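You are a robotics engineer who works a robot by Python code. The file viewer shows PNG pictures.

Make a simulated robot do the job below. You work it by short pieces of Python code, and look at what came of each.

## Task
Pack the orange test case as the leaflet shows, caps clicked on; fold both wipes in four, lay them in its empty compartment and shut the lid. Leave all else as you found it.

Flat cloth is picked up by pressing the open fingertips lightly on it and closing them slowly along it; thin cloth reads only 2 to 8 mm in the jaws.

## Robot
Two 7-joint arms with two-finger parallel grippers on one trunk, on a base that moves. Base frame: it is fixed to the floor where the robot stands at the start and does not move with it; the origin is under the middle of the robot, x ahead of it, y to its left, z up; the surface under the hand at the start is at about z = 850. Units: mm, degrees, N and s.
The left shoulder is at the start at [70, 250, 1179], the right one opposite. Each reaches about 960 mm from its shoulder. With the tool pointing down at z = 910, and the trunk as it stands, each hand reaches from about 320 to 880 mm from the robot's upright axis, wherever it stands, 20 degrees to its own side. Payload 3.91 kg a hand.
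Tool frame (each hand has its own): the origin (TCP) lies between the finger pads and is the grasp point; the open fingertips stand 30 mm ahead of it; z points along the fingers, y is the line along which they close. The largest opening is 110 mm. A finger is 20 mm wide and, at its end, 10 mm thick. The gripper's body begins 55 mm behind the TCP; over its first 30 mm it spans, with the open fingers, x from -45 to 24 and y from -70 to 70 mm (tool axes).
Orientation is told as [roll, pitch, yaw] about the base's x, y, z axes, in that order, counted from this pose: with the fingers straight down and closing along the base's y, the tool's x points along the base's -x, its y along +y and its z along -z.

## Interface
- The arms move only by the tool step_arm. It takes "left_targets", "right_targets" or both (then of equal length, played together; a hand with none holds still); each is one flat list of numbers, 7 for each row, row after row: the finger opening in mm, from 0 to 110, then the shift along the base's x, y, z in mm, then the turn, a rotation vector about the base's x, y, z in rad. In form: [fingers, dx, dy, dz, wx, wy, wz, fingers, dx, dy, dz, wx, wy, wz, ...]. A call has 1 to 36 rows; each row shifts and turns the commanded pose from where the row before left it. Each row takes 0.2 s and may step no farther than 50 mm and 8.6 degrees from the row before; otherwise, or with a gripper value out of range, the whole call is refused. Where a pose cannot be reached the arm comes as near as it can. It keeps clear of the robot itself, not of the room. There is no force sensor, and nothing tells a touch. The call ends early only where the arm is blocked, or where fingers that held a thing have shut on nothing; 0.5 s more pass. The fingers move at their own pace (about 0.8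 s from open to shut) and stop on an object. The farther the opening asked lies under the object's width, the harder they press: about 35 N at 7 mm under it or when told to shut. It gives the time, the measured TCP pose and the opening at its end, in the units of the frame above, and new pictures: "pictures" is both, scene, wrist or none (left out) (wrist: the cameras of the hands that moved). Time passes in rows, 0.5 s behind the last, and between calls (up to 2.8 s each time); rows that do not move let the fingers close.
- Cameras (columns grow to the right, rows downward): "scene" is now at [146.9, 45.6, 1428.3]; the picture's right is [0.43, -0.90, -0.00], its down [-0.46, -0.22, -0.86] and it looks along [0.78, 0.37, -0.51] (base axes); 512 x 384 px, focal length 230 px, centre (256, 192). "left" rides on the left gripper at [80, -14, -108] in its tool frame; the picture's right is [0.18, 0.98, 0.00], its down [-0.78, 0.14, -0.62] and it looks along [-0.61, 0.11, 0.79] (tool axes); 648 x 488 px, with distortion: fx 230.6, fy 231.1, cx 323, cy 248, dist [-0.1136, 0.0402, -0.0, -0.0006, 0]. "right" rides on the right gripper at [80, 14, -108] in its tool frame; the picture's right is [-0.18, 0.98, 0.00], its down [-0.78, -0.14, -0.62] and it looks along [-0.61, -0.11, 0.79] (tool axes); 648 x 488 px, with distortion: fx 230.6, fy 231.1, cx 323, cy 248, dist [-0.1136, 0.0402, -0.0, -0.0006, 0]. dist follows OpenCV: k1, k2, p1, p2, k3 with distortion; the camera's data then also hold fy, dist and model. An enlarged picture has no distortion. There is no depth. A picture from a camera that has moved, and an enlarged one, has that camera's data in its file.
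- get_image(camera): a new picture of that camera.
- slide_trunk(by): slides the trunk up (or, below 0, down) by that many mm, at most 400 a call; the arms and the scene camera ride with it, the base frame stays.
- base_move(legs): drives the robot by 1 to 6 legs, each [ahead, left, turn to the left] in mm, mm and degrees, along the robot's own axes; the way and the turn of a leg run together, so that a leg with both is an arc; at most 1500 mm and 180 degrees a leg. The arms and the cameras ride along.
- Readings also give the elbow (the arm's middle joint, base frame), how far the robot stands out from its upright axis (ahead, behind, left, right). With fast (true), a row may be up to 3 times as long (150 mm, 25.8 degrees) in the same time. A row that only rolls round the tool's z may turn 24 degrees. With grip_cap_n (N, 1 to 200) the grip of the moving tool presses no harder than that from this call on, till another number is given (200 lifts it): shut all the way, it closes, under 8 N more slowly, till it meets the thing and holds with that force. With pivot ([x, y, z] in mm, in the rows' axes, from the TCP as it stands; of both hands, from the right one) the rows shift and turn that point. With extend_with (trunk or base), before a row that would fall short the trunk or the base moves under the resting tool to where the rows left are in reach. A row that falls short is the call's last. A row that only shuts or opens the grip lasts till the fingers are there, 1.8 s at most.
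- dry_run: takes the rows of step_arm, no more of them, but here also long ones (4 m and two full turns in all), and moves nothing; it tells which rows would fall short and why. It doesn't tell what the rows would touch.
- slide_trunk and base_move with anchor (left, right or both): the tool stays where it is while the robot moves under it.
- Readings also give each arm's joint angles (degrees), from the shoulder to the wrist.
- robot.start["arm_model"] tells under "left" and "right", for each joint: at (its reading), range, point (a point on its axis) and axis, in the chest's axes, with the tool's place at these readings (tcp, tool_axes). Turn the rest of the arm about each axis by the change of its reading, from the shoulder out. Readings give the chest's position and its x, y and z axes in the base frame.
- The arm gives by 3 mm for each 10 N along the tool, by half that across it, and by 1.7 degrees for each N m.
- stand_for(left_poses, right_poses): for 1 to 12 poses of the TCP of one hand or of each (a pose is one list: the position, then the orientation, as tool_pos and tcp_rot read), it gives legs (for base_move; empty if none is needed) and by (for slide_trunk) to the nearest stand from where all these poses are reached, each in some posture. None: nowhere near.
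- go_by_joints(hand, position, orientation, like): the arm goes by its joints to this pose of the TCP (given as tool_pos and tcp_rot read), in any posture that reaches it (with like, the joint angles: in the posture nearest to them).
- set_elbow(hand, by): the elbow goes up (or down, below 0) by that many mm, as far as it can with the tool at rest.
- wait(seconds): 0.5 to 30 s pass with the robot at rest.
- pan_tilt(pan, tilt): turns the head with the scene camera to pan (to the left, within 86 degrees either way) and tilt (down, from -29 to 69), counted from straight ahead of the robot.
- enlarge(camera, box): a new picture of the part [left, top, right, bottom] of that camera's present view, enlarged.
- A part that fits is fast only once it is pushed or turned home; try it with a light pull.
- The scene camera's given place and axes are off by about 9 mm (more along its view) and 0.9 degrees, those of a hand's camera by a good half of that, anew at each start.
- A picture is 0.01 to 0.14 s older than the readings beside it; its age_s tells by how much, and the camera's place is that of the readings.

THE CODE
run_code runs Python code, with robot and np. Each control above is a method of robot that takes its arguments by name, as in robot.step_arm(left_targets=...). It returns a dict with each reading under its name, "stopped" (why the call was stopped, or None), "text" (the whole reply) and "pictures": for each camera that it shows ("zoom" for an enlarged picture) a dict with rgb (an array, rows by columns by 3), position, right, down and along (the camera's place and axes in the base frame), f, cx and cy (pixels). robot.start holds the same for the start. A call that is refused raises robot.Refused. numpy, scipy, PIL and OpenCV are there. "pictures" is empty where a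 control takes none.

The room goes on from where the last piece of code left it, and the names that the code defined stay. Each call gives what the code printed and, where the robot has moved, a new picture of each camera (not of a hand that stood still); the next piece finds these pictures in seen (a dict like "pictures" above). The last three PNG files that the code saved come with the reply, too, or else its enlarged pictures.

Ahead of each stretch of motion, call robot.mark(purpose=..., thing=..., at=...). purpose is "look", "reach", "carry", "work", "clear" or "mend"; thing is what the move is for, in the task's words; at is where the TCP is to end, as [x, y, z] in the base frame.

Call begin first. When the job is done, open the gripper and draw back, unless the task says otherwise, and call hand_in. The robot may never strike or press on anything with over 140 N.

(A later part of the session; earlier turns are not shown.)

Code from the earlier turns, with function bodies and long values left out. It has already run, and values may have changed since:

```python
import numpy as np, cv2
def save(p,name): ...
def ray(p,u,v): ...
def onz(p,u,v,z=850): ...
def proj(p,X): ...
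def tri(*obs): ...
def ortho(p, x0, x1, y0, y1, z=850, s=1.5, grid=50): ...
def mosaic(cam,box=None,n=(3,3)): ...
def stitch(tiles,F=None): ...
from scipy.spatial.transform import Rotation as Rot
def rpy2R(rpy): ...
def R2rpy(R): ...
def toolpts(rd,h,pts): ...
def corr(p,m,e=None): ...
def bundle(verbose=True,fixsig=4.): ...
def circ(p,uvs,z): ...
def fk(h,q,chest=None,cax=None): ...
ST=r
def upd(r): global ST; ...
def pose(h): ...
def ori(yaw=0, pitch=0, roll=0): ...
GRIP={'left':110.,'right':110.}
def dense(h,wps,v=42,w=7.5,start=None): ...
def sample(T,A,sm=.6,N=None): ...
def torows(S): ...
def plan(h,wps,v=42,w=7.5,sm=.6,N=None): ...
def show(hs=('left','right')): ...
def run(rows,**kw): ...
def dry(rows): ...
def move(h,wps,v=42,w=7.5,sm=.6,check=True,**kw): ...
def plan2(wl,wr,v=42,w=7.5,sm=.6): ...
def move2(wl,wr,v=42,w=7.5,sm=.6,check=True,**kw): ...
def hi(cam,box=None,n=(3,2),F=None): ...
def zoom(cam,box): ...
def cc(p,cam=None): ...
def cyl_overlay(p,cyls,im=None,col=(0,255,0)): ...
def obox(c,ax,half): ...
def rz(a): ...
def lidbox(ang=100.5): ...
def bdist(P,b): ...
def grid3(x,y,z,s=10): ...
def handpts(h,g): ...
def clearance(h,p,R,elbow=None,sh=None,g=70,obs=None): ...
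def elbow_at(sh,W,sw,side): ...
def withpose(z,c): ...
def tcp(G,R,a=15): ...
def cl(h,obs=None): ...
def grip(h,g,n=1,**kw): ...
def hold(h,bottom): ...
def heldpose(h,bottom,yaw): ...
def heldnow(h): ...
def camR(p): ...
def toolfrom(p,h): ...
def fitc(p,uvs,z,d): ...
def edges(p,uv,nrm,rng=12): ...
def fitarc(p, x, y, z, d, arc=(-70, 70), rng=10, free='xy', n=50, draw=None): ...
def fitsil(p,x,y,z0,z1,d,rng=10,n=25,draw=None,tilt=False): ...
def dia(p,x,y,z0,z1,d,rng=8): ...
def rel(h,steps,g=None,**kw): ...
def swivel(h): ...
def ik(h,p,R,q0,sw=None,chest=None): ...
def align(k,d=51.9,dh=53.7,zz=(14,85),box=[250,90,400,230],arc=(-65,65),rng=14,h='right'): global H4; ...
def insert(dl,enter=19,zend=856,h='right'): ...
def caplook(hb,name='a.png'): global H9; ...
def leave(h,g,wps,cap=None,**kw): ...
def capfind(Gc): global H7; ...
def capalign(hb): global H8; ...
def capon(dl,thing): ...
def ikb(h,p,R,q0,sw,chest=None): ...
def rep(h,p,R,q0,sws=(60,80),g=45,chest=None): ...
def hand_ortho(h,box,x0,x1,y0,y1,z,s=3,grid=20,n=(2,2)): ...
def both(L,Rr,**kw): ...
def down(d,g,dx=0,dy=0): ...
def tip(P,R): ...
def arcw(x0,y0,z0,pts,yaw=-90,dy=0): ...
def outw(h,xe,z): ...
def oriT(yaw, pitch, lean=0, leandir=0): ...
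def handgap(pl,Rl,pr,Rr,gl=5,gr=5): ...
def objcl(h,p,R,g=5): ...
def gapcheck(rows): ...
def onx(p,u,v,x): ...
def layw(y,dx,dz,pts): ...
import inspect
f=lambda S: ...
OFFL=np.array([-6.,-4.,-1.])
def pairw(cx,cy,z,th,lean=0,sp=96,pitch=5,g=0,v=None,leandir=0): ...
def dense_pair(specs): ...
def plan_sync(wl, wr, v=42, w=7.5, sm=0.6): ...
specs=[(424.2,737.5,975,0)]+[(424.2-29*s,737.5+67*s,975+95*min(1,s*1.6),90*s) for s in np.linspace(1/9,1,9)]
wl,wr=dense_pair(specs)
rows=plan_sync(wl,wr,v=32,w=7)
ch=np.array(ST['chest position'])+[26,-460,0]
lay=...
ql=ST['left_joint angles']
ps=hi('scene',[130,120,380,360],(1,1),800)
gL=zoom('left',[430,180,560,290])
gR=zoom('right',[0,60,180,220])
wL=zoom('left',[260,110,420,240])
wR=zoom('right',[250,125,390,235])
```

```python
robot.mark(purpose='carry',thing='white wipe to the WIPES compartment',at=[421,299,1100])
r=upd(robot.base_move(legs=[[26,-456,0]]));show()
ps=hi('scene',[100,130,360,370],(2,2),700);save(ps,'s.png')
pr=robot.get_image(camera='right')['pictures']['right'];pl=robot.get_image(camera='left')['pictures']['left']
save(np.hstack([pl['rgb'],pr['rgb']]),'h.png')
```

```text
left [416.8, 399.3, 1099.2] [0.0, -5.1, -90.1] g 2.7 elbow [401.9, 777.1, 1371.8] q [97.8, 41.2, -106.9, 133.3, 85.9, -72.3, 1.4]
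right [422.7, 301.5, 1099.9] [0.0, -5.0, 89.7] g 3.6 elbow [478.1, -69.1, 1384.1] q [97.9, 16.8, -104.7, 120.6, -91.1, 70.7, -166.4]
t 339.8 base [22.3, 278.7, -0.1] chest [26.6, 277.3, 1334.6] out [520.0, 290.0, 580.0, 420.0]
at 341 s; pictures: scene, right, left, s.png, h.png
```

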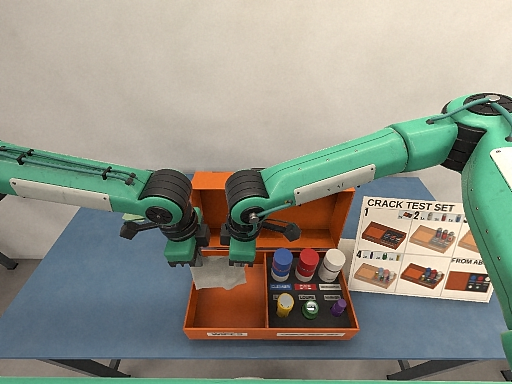

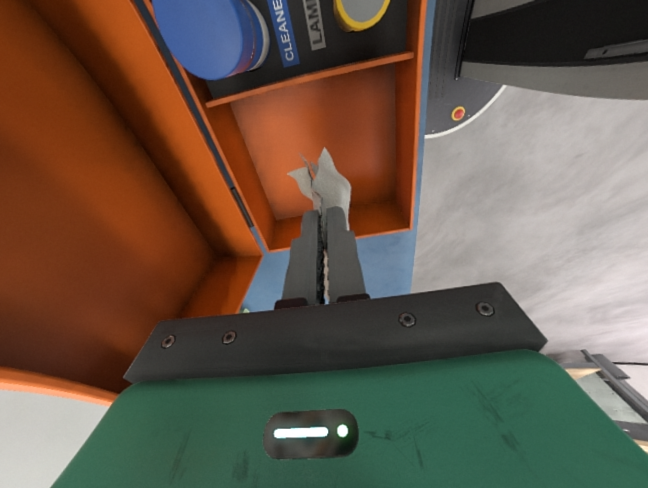

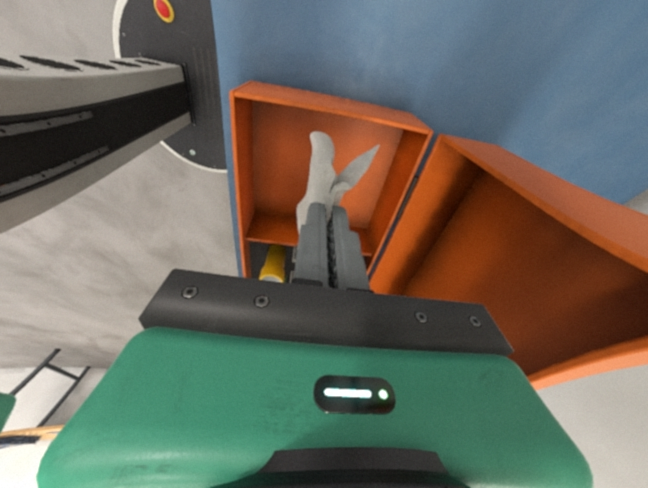

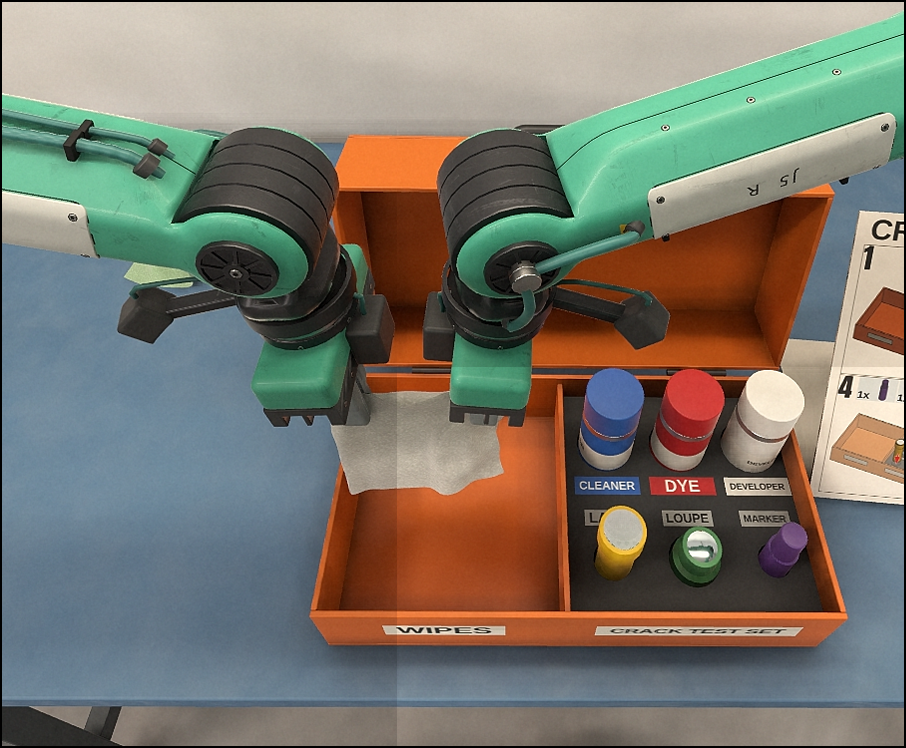

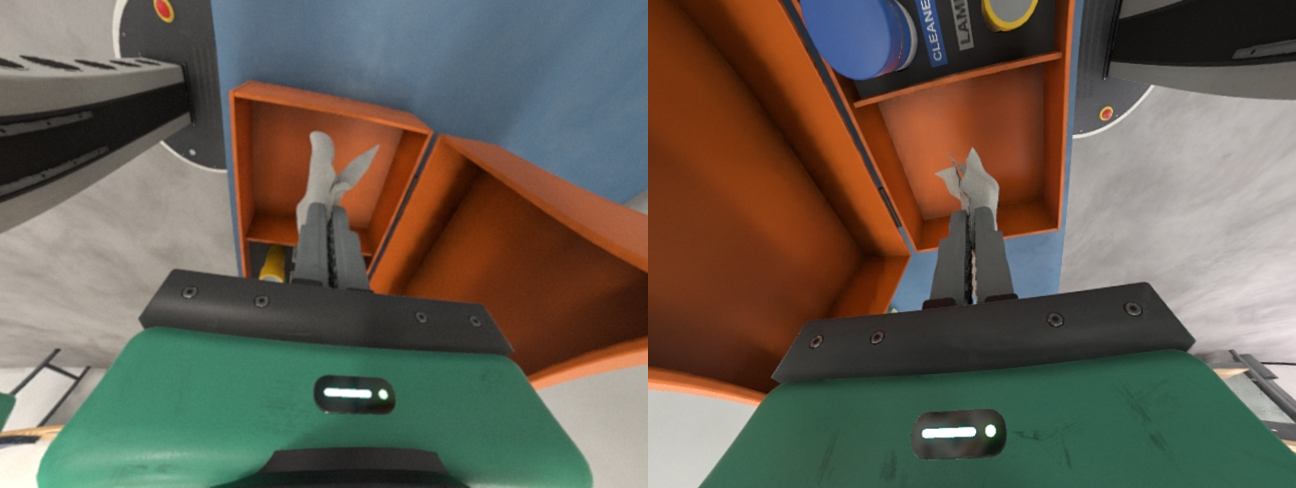

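```python
ol,plc=hand_ortho('left',[200,50,480,300],290,570,200,480,935,s=2.2,grid=20)
or_,prc=hand_ortho('right',[180,20,450,280],290,570,200,480,935,s=2.2,grid=20)
save(np.hstack([ol,or_]),'o.png')
psc=cc(ps)
print('rim scene',[onz(psc,u,v,935).round(0) for u,v in [(316,610),(565,611),(557,379),(845,612)]])
print('floor scene',[onz(psc,u,v,857).round(0) for u,v in [(553,416)]])
pl['cam']='left';pr['cam']='right'
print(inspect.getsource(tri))
print('left bottom', tri([(psc,351,495),(cc(pl),318,131)]) if True else '')
print('right bottom', tri([(psc,503,474),(cc(pr),326,147)]))
print([onx(psc,u,v,420).round(0) for u,v in [(351,495),(447,494),(503,474),(420,392),(331,426),(496,428)]])
```

```text
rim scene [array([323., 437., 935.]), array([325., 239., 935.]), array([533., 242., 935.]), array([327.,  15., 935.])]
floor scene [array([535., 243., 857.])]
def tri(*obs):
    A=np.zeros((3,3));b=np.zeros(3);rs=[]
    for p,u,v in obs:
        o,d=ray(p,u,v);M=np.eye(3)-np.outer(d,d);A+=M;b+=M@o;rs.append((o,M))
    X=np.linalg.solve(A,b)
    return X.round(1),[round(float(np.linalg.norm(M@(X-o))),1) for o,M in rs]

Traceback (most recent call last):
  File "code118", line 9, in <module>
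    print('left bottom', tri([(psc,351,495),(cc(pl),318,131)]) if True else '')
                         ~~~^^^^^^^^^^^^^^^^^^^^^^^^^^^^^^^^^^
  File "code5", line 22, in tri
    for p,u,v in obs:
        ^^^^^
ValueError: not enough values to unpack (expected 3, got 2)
at 341 s; pictures: o.png
```

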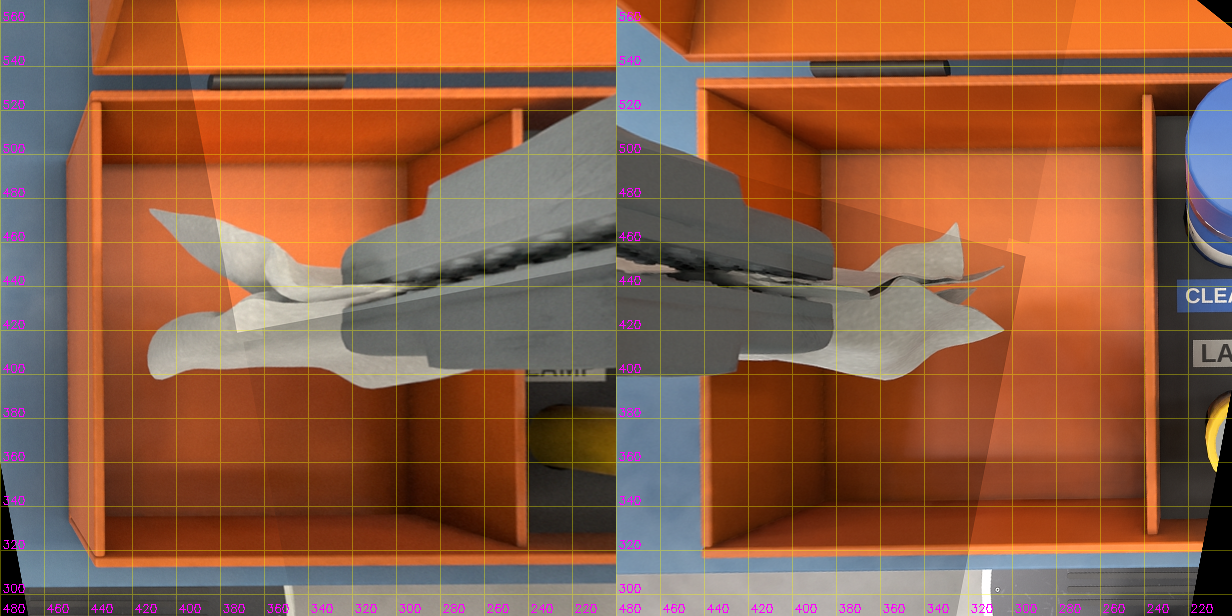

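```python
print('left bottom', tri((psc,351,495),(cc(pl),318,131)))
print('right bottom', tri((psc,503,474),(cc(pr),326,147)))
print([onx(psc,u,v,422).round(0) for u,v in [(351,495),(447,494),(503,474),(420,392),(331,426),(496,428)]])
```

```text
left bottom (array([404.1, 420.3, 959.3]), [0.5, 0.5])
right bottom (array([417.6, 291.4, 973. ]), [0.7, 0.7])
[array([422., 431., 914.]), array([422., 343., 920.]), array([422., 292., 964.]), array([ 422.,  352., 1099.]), array([ 422.,  426., 1045.]), array([ 422.,  297., 1047.])]
at 341 s; pictures: none, as the robot has not moved
```

```python
robot.mark(purpose='carry',thing='white wipe into the WIPES compartment',at=[457,298,976])
specs=[(462,349,1022,90,12),(502,348,988,90,22),(500,348,967,90,22,dict(v=20)),(468,348,948,90,22,dict(v=16))]
def dp(specs):
    W=[pairw(*s[:-1],**s[-1]) if isinstance(s[-1],dict) else pairw(*s) for s in specs]
    return [w[0] for w in W],[w[1] for w in W]
rows=plan_sync(*dp(specs),v=28,w=7);print(len(rows['left']),gapcheck(rows));t=dry(rows);print(t)
if 'every row' in t:
    run(rows)
    a=zoom('left',[210,90,450,270]);b=zoom('right',[200,90,440,270]);save(np.hstack([a['rgb'],b['rgb']]),'z.png')
```

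```text
9 [22. 22. 22. 22. 22. 22. 22. 22. 22.]
every row is in reach
left [450.9, 395.5, 974.7] [21.7, -4.6, -92.1] g 2.7 elbow [416.0, 755.0, 1285.1] q [82.9, 37.1, -117.8, 130.7, 39.8, -70.4, 16.4]
right [456.5, 298.2, 975.9] [-22.1, -4.6, 91.9] g 3.6 elbow [487.0, -35.1, 1315.1] q [88.5, 11.6, -119.6, 119.2, -131.0, 70.4, -149.9]
t 343.1 base [22.3, 278.8, -0.1] chest [26.5, 278.1, 1334.6] out [540.0, 290.0, 560.0, 390.0]
at 343 s; pictures: scene, right, left, z.png
```

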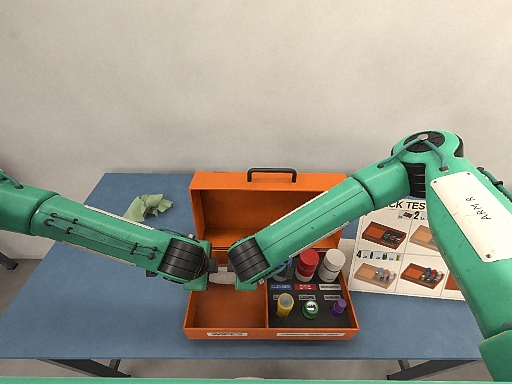

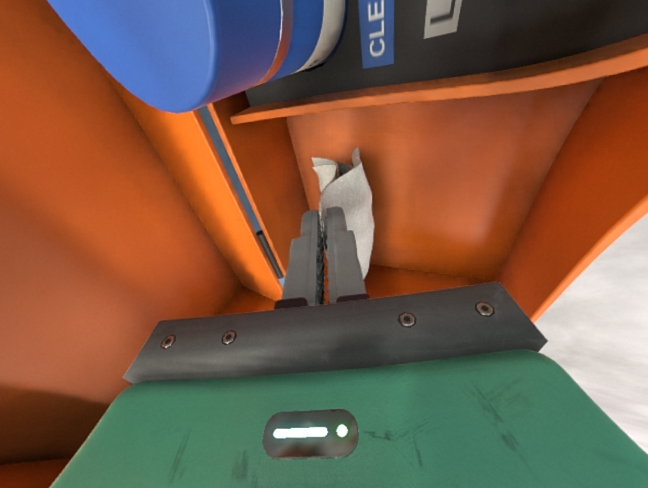

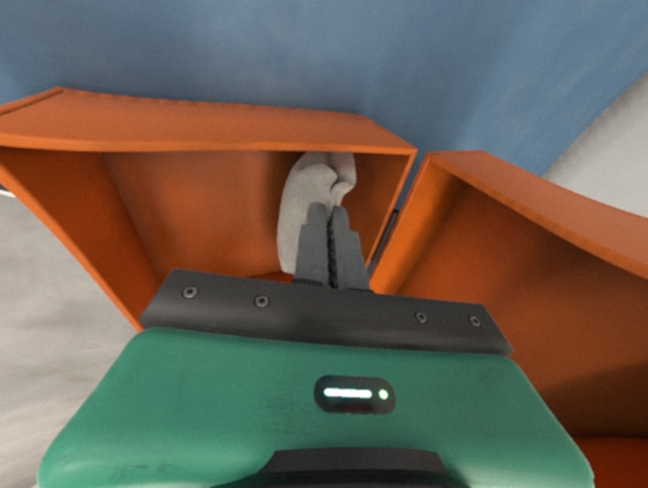

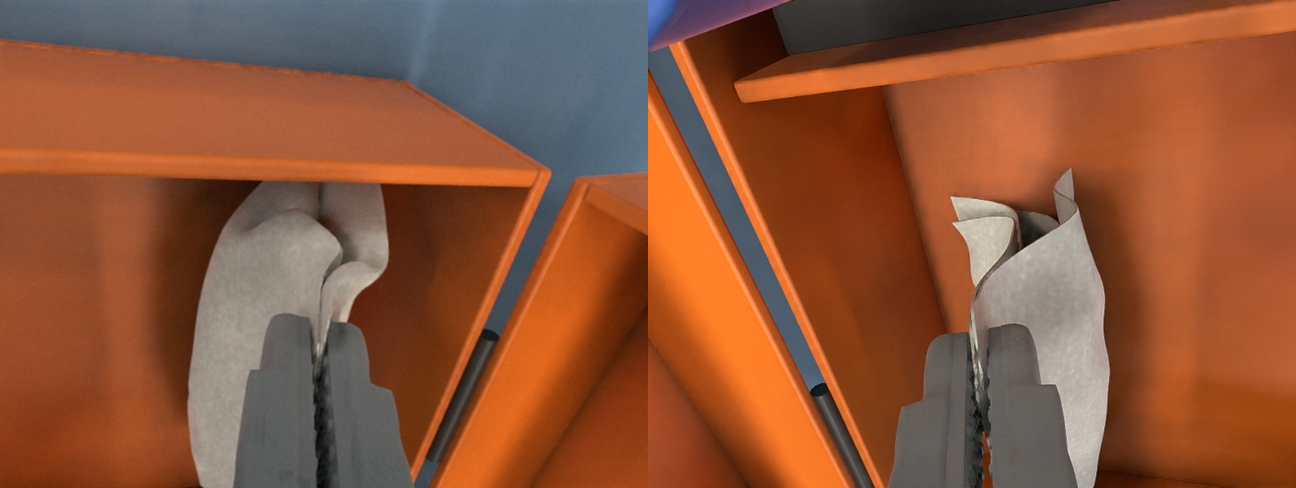

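```python
robot.mark(purpose='carry',thing='lay the white wipe flat in the compartment',at=[385,298,913])
specs=[(436,348,930,90,22),(410,348,903,90,20),(394,348,884,90,16)]
for s in specs:
    a,b=pairw(*s);print(objcl('left',a[0]-OFFL,a[1],5),objcl('right',b[0],b[1],5))
rows=plan_sync(*dp(specs),v=15,w=7);t=dry(rows);print(len(rows['left']),t)
if 'every row' in t:
    run(rows)
    a=zoom('left',[210,90,490,300]);b=zoom('right',[170,90,450,300]);save(np.hstack([a['rgb'],b['rgb']]),'z.png')
    ps=hi('scene',[170,230,300,340],(1,1),1300);save(ps,'s.png')
```

```text
{'fing': (33, 'caseL'), 'body': (46, 'caseL'), 'cam': (90, 'caseL'), 'wrist': (102, 'caseL')} {'fing': (46, 'div'), 'body': (47, 'caseF'), 'cam': (47, 'lampo'), 'wrist': (81, 'cans')}
{'fing': (30, 'caseL'), 'body': (21, 'caseF'), 'cam': (66, 'caseL'), 'wrist': (77, 'caseL')} {'fing': (44, 'div'), 'body': (22, 'caseF'), 'cam': (29, 'lampo'), 'wrist': (62, 'lampo')}
{'fing': (28, 'caseL'), 'body': (12, 'caseF'), 'cam': (53, 'caseF'), 'wrist': (62, 'caseF')} {'fing': (34, 'caseF'), 'body': (13, 'caseF'), 'cam': (17, 'lampo'), 'wrist': (51, 'lampo')}
8 every row is in reach
left [379.6, 395.0, 911.3] [16.5, -5.1, -91.3] g 2.7 elbow [409.1, 745.9, 1227.9] q [73.3, 35.3, -121.9, 131.6, 31.8, -71.6, 22.6]
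right [385.4, 297.4, 912.4] [-16.0, -4.6, 91.3] g 3.6 elbow [482.0, -15.8, 1255.9] q [80.2, 8.8, -123.7, 119.8, -135.4, 70.6, -144.0]
t 345.4 base [22.3, 278.8, -0.1] chest [26.1, 278.2, 1334.5] out [540.0, 290.0, 550.0, 380.0]
at 345 s; pictures: scene, right, left, z.png, s.png
```

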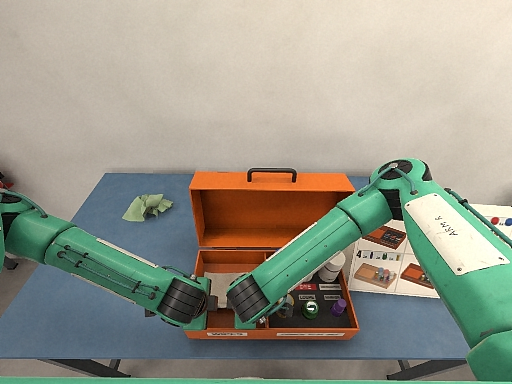

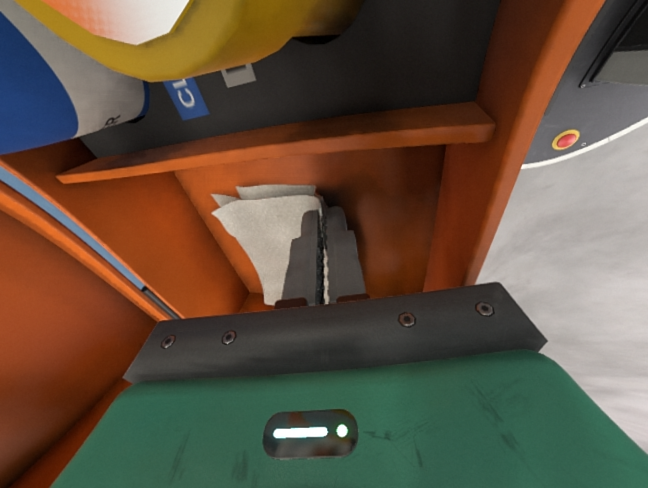

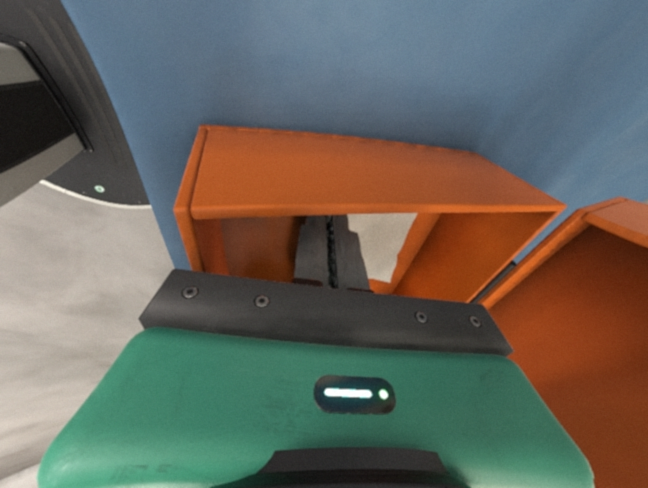

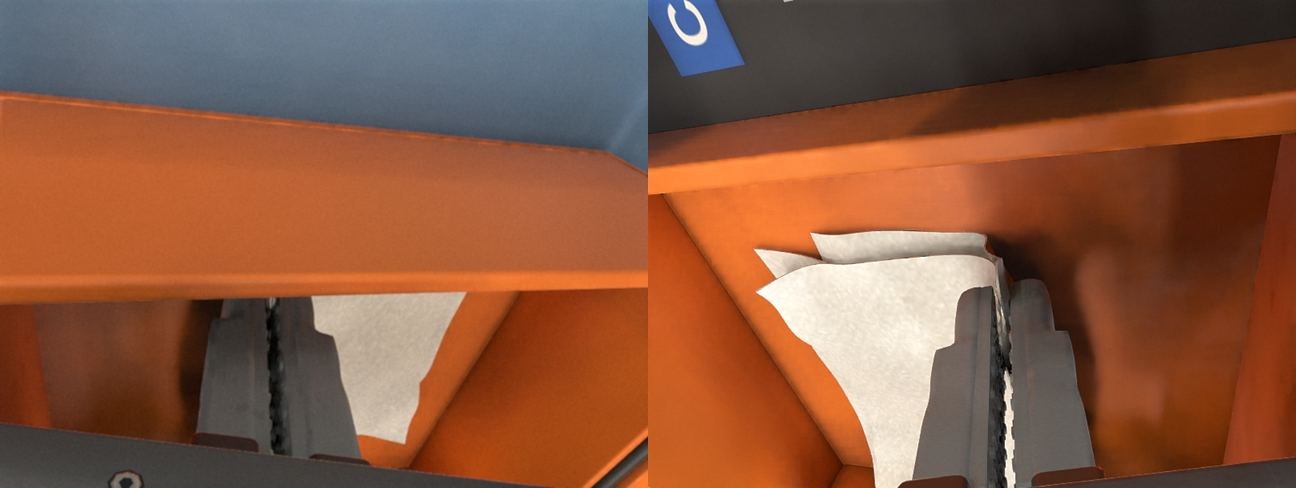

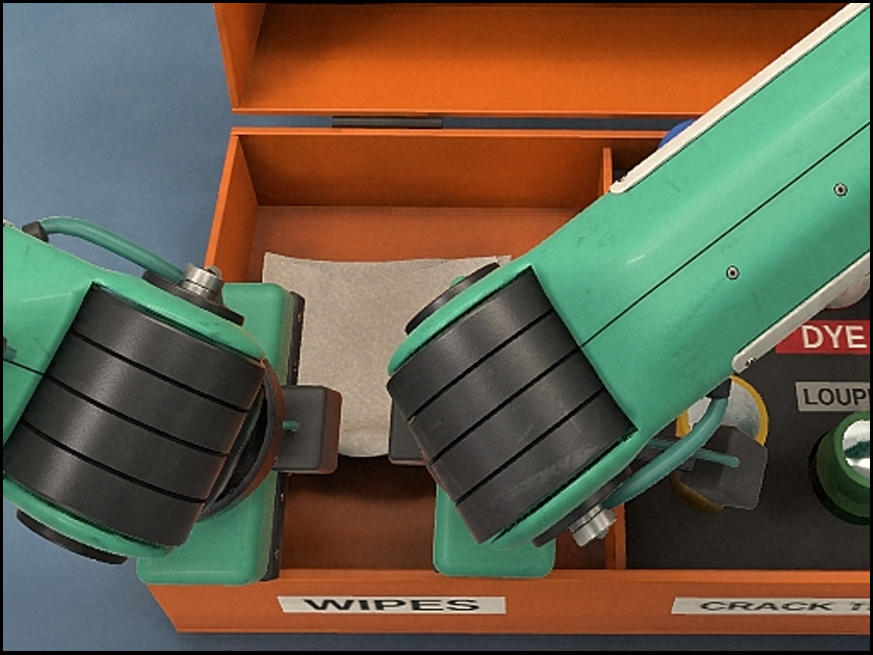

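```python
robot.mark(purpose='carry',thing='set down the fold of the white wipe',at=[381,298,902])
specs=[(387,348,873,90,10)]
for s in specs+[(365,348,872,90,5),(365,348,900,90,4)]:
    a,b=pairw(*s);print(objcl('left',a[0]-OFFL,a[1],18),objcl('right',b[0],b[1],18))
rows=plan_sync(*dp(specs),v=12,w=5);run(rows)
robot.mark(purpose='clear',thing='white wipe',at=[372,298,1040])
GRIP['left']=GRIP['right']=18
specs=[(365,348,873,90,5,dict(g=18,v=9)),(365,348,900,90,4,dict(g=18,v=14)),(372,348,1010,90,0,dict(g=18))]
rows=plan_sync(*dp(specs),v=35,w=5)
rows={h:np.vstack([[[18,0,0,0,0,0,0]],rows[h]]) for h in rows}
t=dry(rows);print(len(rows['left']),t)
if 'every row' in t:
    run(rows)
    ol,plc=hand_ortho('left',[200,50,480,300],310,550,230,450,860,s=2.6,grid=20)
    or_,prc=hand_ortho('right',[160,60,450,300],310,550,230,450,860,s=2.6,grid=20)
    save(np.hstack([ol,or_]),'o.png')
    ps=hi('scene',[170,230,300,340],(1,1),1300);save(ps,'s.png')
```

```text
{'fing': (27, 'caseL'), 'body': (9, 'caseF'), 'cam': (49, 'caseL'), 'wrist': (56, 'caseL')} {'fing': (26, 'caseF'), 'body': (10, 'caseF'), 'cam': (10, 'lampo'), 'wrist': (46, 'lampo')}
{'fing': (11, 'caseF'), 'body': (15, 'caseF'), 'cam': (53, 'caseF'), 'wrist': (56, 'caseF')} {'fing': (10, 'caseF'), 'body': (15, 'caseF'), 'cam': (11, 'lampo'), 'wrist': (46, 'lampo')}
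{'fing': (14, 'caseF'), 'body': (44, 'caseF'), 'cam': (80, 'caseF'), 'wrist': (84, 'caseL')} {'fing': (13, 'caseF'), 'body': (44, 'cans'), 'cam': (40, 'lampo'), 'wrist': (67, 'lampo')}
left [375.8, 394.1, 902.2] [10.0, -4.9, -90.8] g 2.7 elbow [413.1, 743.0, 1235.0] q [74.7, 34.8, -122.1, 129.1, 40.1, -67.2, 19.3]
right [382.4, 297.9, 902.9] [-10.3, -5.0, 90.9] g 3.6 elbow [481.0, -24.0, 1253.1] q [79.8, 9.9, -123.1, 117.8, -130.1, 66.1, -148.0]
t 346.5 base [22.3, 278.8, -0.1] chest [26.3, 278.1, 1334.1] out [540.0, 290.0, 550.0, 380.0]
10 every row is in reach
left [366.1, 394.7, 1038.7] [0.0, -4.8, -90.1] g 17.7 elbow [413.9, 764.0, 1327.0] q [90.0, 38.6, -111.9, 138.2, 72.2, -70.9, 11.8]
right [371.9, 296.8, 1039.6] [0.2, -5.2, 90.0] g 17.7 elbow [484.0, -54.0, 1344.8] q [92.5, 14.6, -110.5, 125.8, -102.0, 67.7, -156.9]
t 349.3 base [22.2, 278.8, -0.1] chest [26.4, 277.9, 1334.1] out [540.0, 290.0, 570.0, 410.0]
at 349 s; pictures: scene, right, left, o.png, s.png
```

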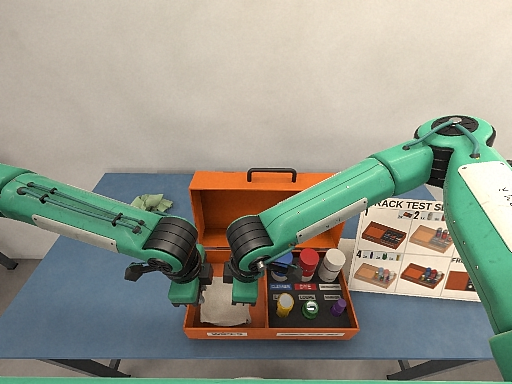

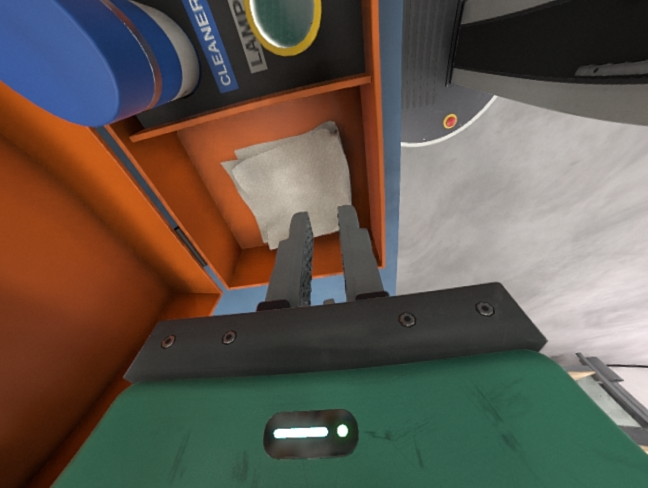

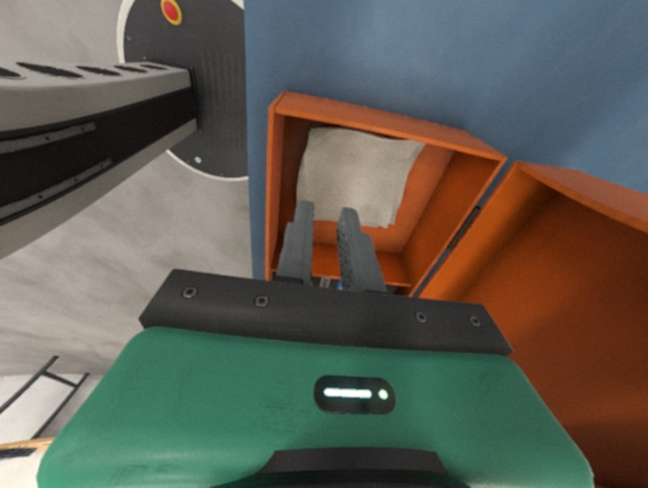

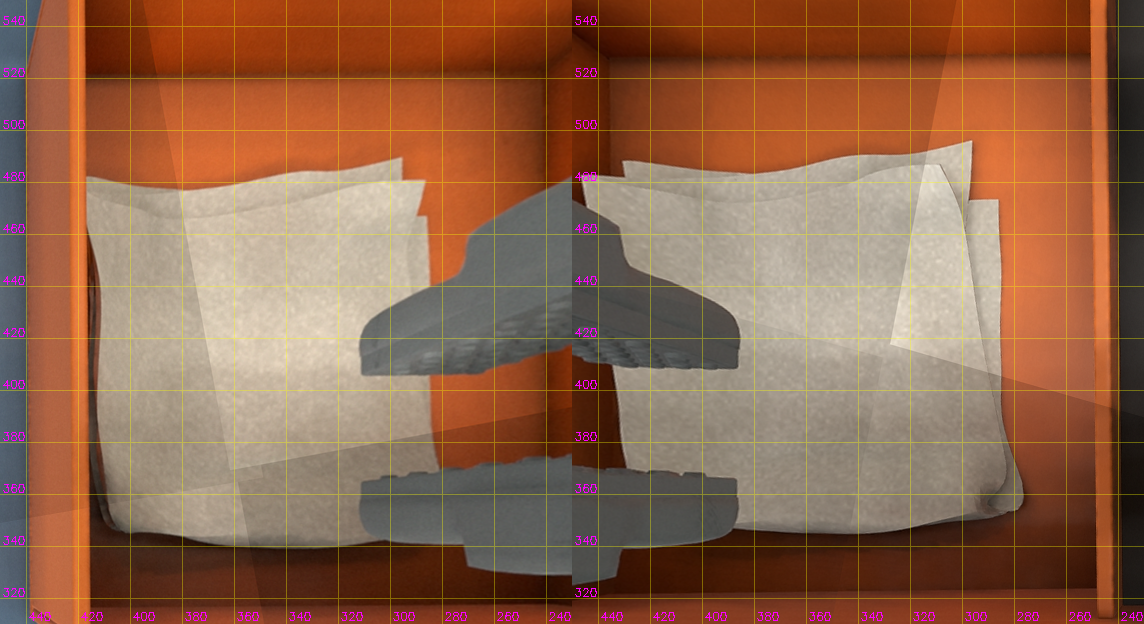

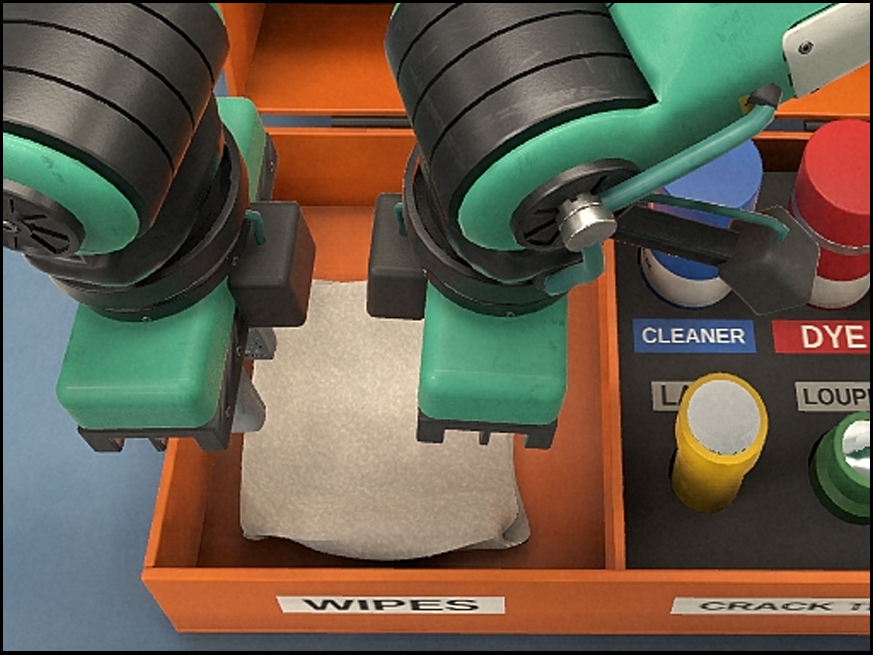

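```python
gs1=zoom('scene',[110,175,196,239]);save(gs1,'g.png')
```

```text
at 349 s; pictures: g.png
```

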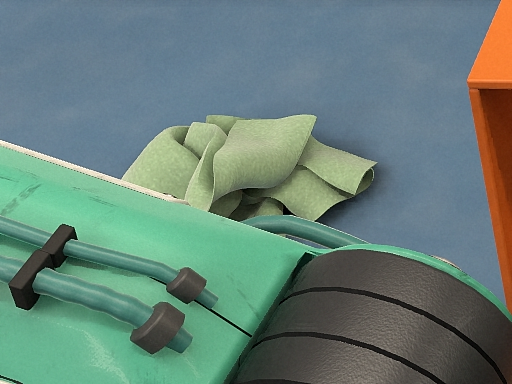

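```python
robot.mark(purpose='reach',thing='green wipe',at=[366,850,1039])
r=upd(robot.base_move(legs=[[0,455,0]]));show()
gs2=zoom('scene',[220,170,306,234]);save(gs2,'g.png')
gL2=zoom('left',[450,190,600,302]);gR2=zoom('right',[0,70,170,230])
save(np.hstack([gL2['rgb'],gR2['rgb']]),'h.png')
```

```text
left [364.9, 843.1, 1038.5] [-0.1, -4.9, -90.1] g 17.7 elbow [413.1, 1210.9, 1327.0] q [90.0, 38.6, -111.9, 138.2, 72.1, -71.0, 11.8]
right [370.9, 745.3, 1039.9] [0.2, -5.2, 90.0] g 17.7 elbow [483.2, 393.0, 1344.9] q [92.5, 14.6, -110.4, 125.8, -102.0, 67.7, -156.9]
t 352.5 base [21.0, 724.1, 0.2] chest [25.1, 726.7, 1334.2] out [540.0, 290.0, 570.0, 410.0]
at 352 s; pictures: scene, right, left, g.png, h.png
```

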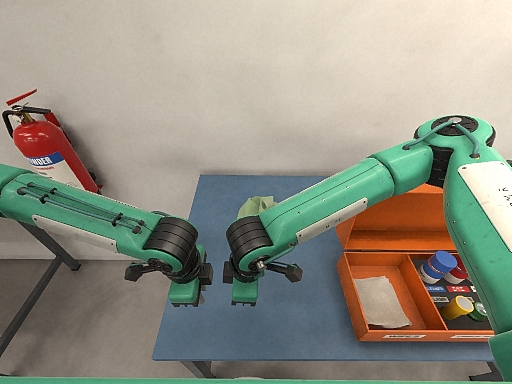

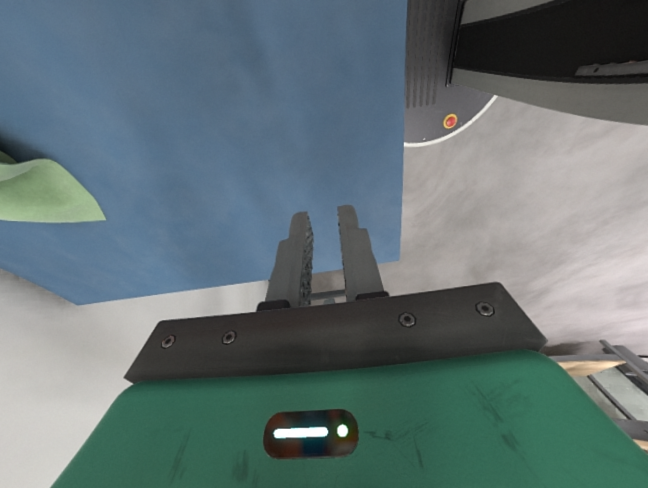

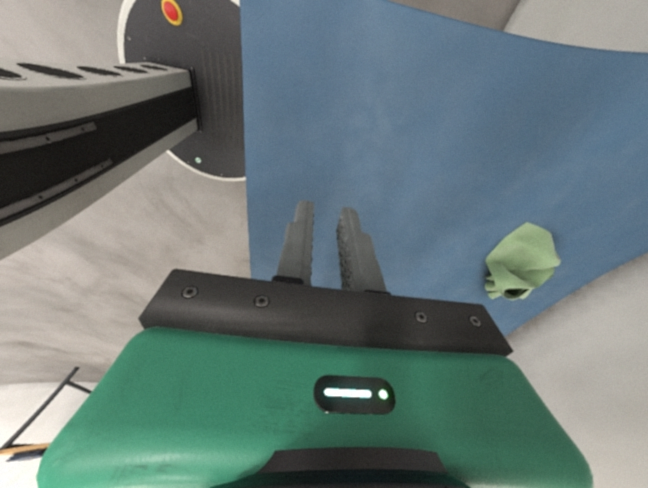

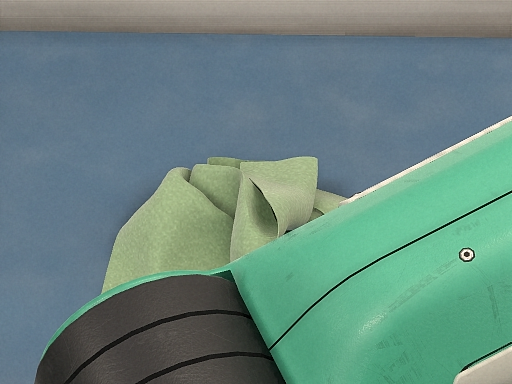

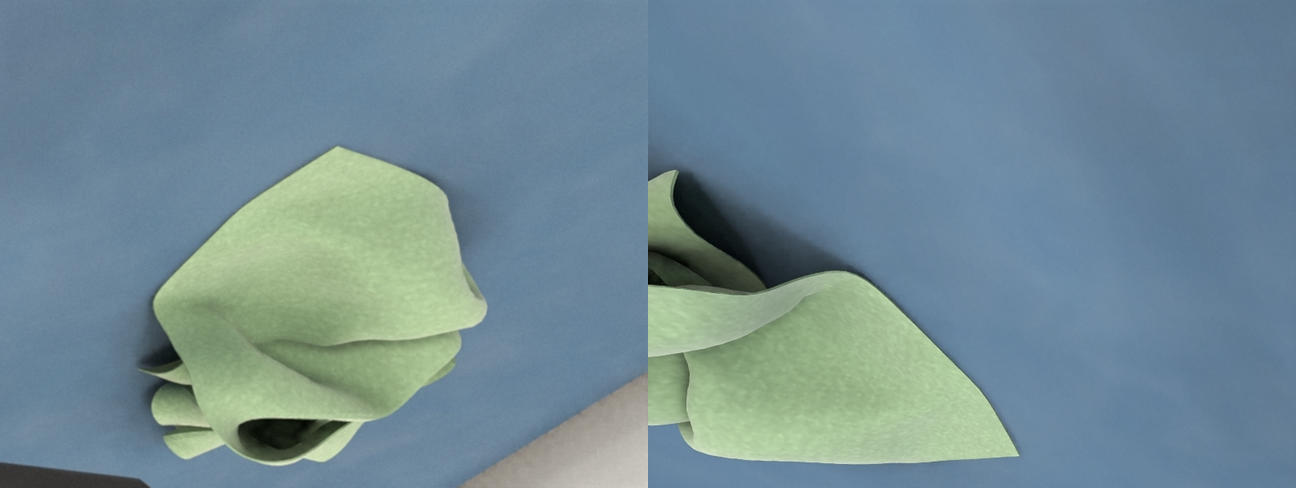

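```python
c1,c2,cL,cR,cL2,cR2=[cc(p) for p in (gs1,gs2,gL,gR,gL2,gR2)]
print('A',tri((cL,305,108),(cR,1110-648,408)),tri((cL2,338,147),(cR2,1018-648,456)),onz(cL2,338,147,852),onz(cR2,370,456,854))
print('B',tri((c1,316,116),(c2,318,157)),tri((c1,316,116),(c2,318,157),(cL2,322,461),(cL,317,422)))
print('cusp',tri((c1,222,150),(c2,250,178)),tri((c1,222,150),(c2,250,178),(cL2,350,422),(cL,330,375)))
print('near bend',tri((cL2,153,298),(cR2,850-648,272)))
print('far left bend',tri((cL2,445,195),(cR2,800-648,463)))
big=lambda p,k:cv2.resize(p['rgb'],None,fx=k,fy=k,interpolation=cv2.INTER_CUBIC)
save(np.hstack([big(gs1,2.4)[200:600,250:950],big(gs2,2.4)[300:700,200:900]]),'b.png')
```

```text
A (array([706.2, 787.8, 858.8]), [3.0, 3.0]) (array([705.7, 787.4, 857.2]), [2.8, 2.8]) [707.72 785.93 852.  ] [714.42 789.88 854.  ]
B (array([814.6, 645.9, 890.4]), [0.5, 0.5]) (array([807.9, 643.3, 891.6]), [3.4, 5.3, 4.4, 4.1])
cusp (array([776.8, 693.3, 901.4]), [4.9, 4.9]) (array([767.4, 689.2, 906.7]), [1.7, 9.2, 4.2, 3.3])
near bend (array([694.2, 698.1, 856.4]), [3.6, 3.6])
far left bend (array([788.7, 767.6, 857.4]), [14.7, 14.7])
at 352 s; pictures: b.png
```

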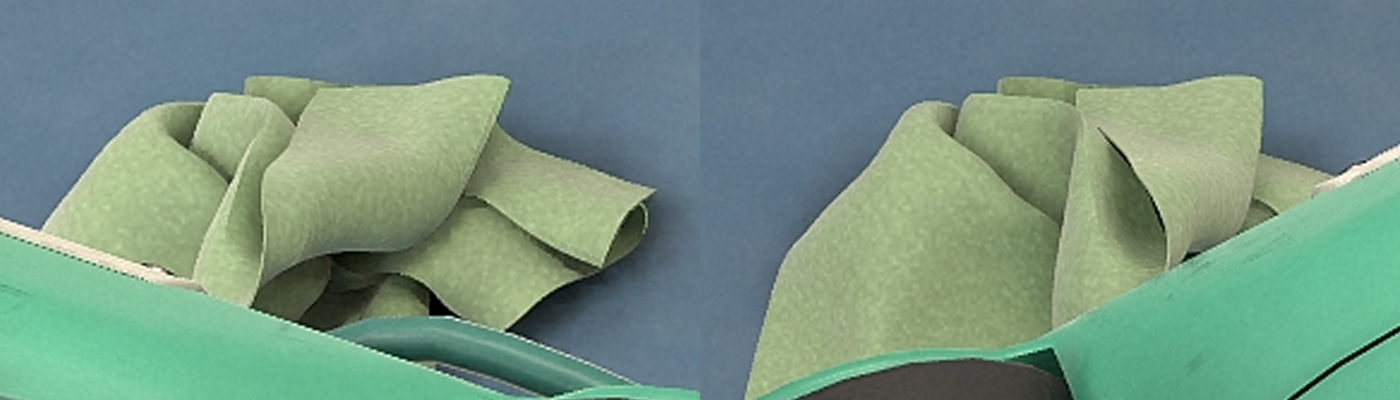

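```python
robot.mark(purpose='reach',thing='corner of the green wipe',at=[716,770,960])
Rl=ori(-97,0);Rr=ori(0,0)
wl=[([520,820,1040],ori(-93,3),30),(tip([716,770,935],Rl),Rl,38)]
wr=[([600,610,1090],Rr,38)]
rows=plan2(wl,wr,v=40,w=7.5);print(len(rows['left']),gapcheck(rows));t=dry(rows);print(t)
rep('right',wr[0][0],Rr,ST['right_joint angles'],sws=(60,80))
if 'every row' in t:
    run(rows);cl('right')
    gL3=zoom('left',[220,110,470,298]);gR3=zoom('right',[120,170,340,335])
    save(np.hstack([gL3['rgb'],gR3['rgb']]),'h.png')
```

```text
14 [22. 22. 20. 21. 22. 24. 26. 27. 33. 45. 51. 61. 71. 75.]
every row is in reach
right [600, 610, 1090] ((92, 'lidtop'), 'body') sw60 [109, 25, -124, 100, -75, 62, -114] cl 147 | sw80 [94, 31, -103, 100, -88, 78, -112] cl 120
left [716.3, 769.4, 965.1] [0.2, -0.1, -97.2] g 38.1 elbow [482.0, 1036.1, 1278.9] q [82.7, 11.4, -106.3, 63.3, 91.2, -70.6, -44.4]
right [600.3, 609.6, 1089.8] [-0.3, 0.0, 0.0] g 37.5 elbow [442.2, 285.1, 1372.9] q [97.2, 31.1, -107.1, 100.5, -86.7, 75.9, -111.9]
t 356.4 base [21.0, 724.0, 0.2] chest [26.7, 724.5, 1334.5] out [760.0, 290.0, 400.0, 520.0]
clear {'fing': (127, 'lidL'), 'body': (92, 'lidtop'), 'cam': (158, 'lidtop'), 'wrist': (132, 'lidtop'), 'fore': (126, 'lidtop'), 'elbow': (137, 'lidtop'), 'upper': (181, 'handle')}
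at 356 s; pictures: scene, right, left, h.png
```

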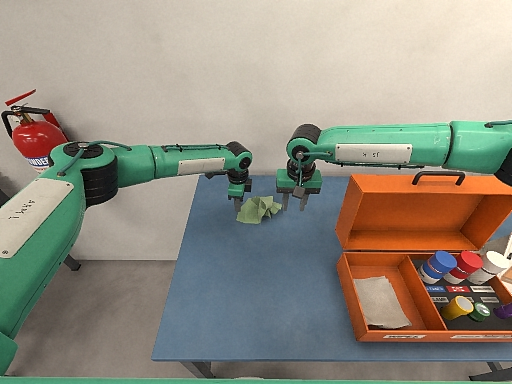

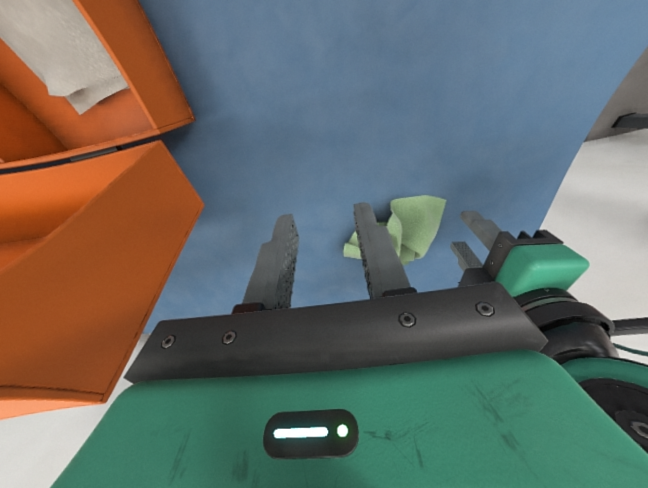

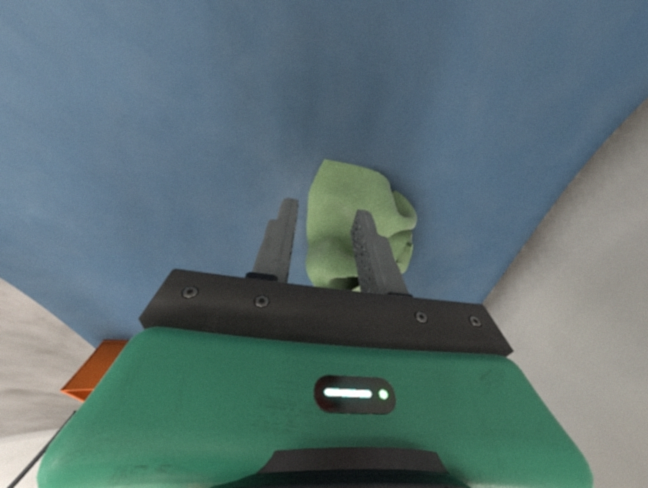

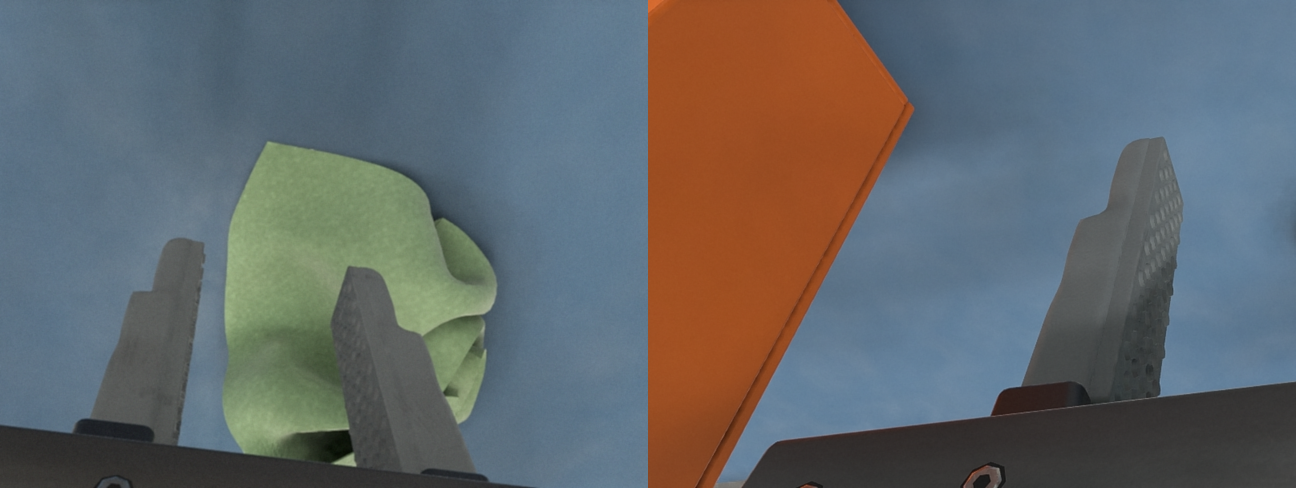

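```python
gs3=zoom('scene',[218,178,304,242]);gR3=zoom('right',[335,182,455,272])
a=cv2.resize(gs3['rgb'][60:330,90:420],None,fx=3,fy=3,interpolation=cv2.INTER_CUBIC);save(a,'a.png')
save(cv2.resize(gR3['rgb'],None,fx=1.6,fy=1.6,interpolation=cv2.INTER_CUBIC),'b.png')
ol=ortho(cc(gL3),660,860,660,830,z=852,s=4,grid=20);save(ol,'o.png')
```

```text
at 356 s; pictures: a.png, b.png, o.png
```

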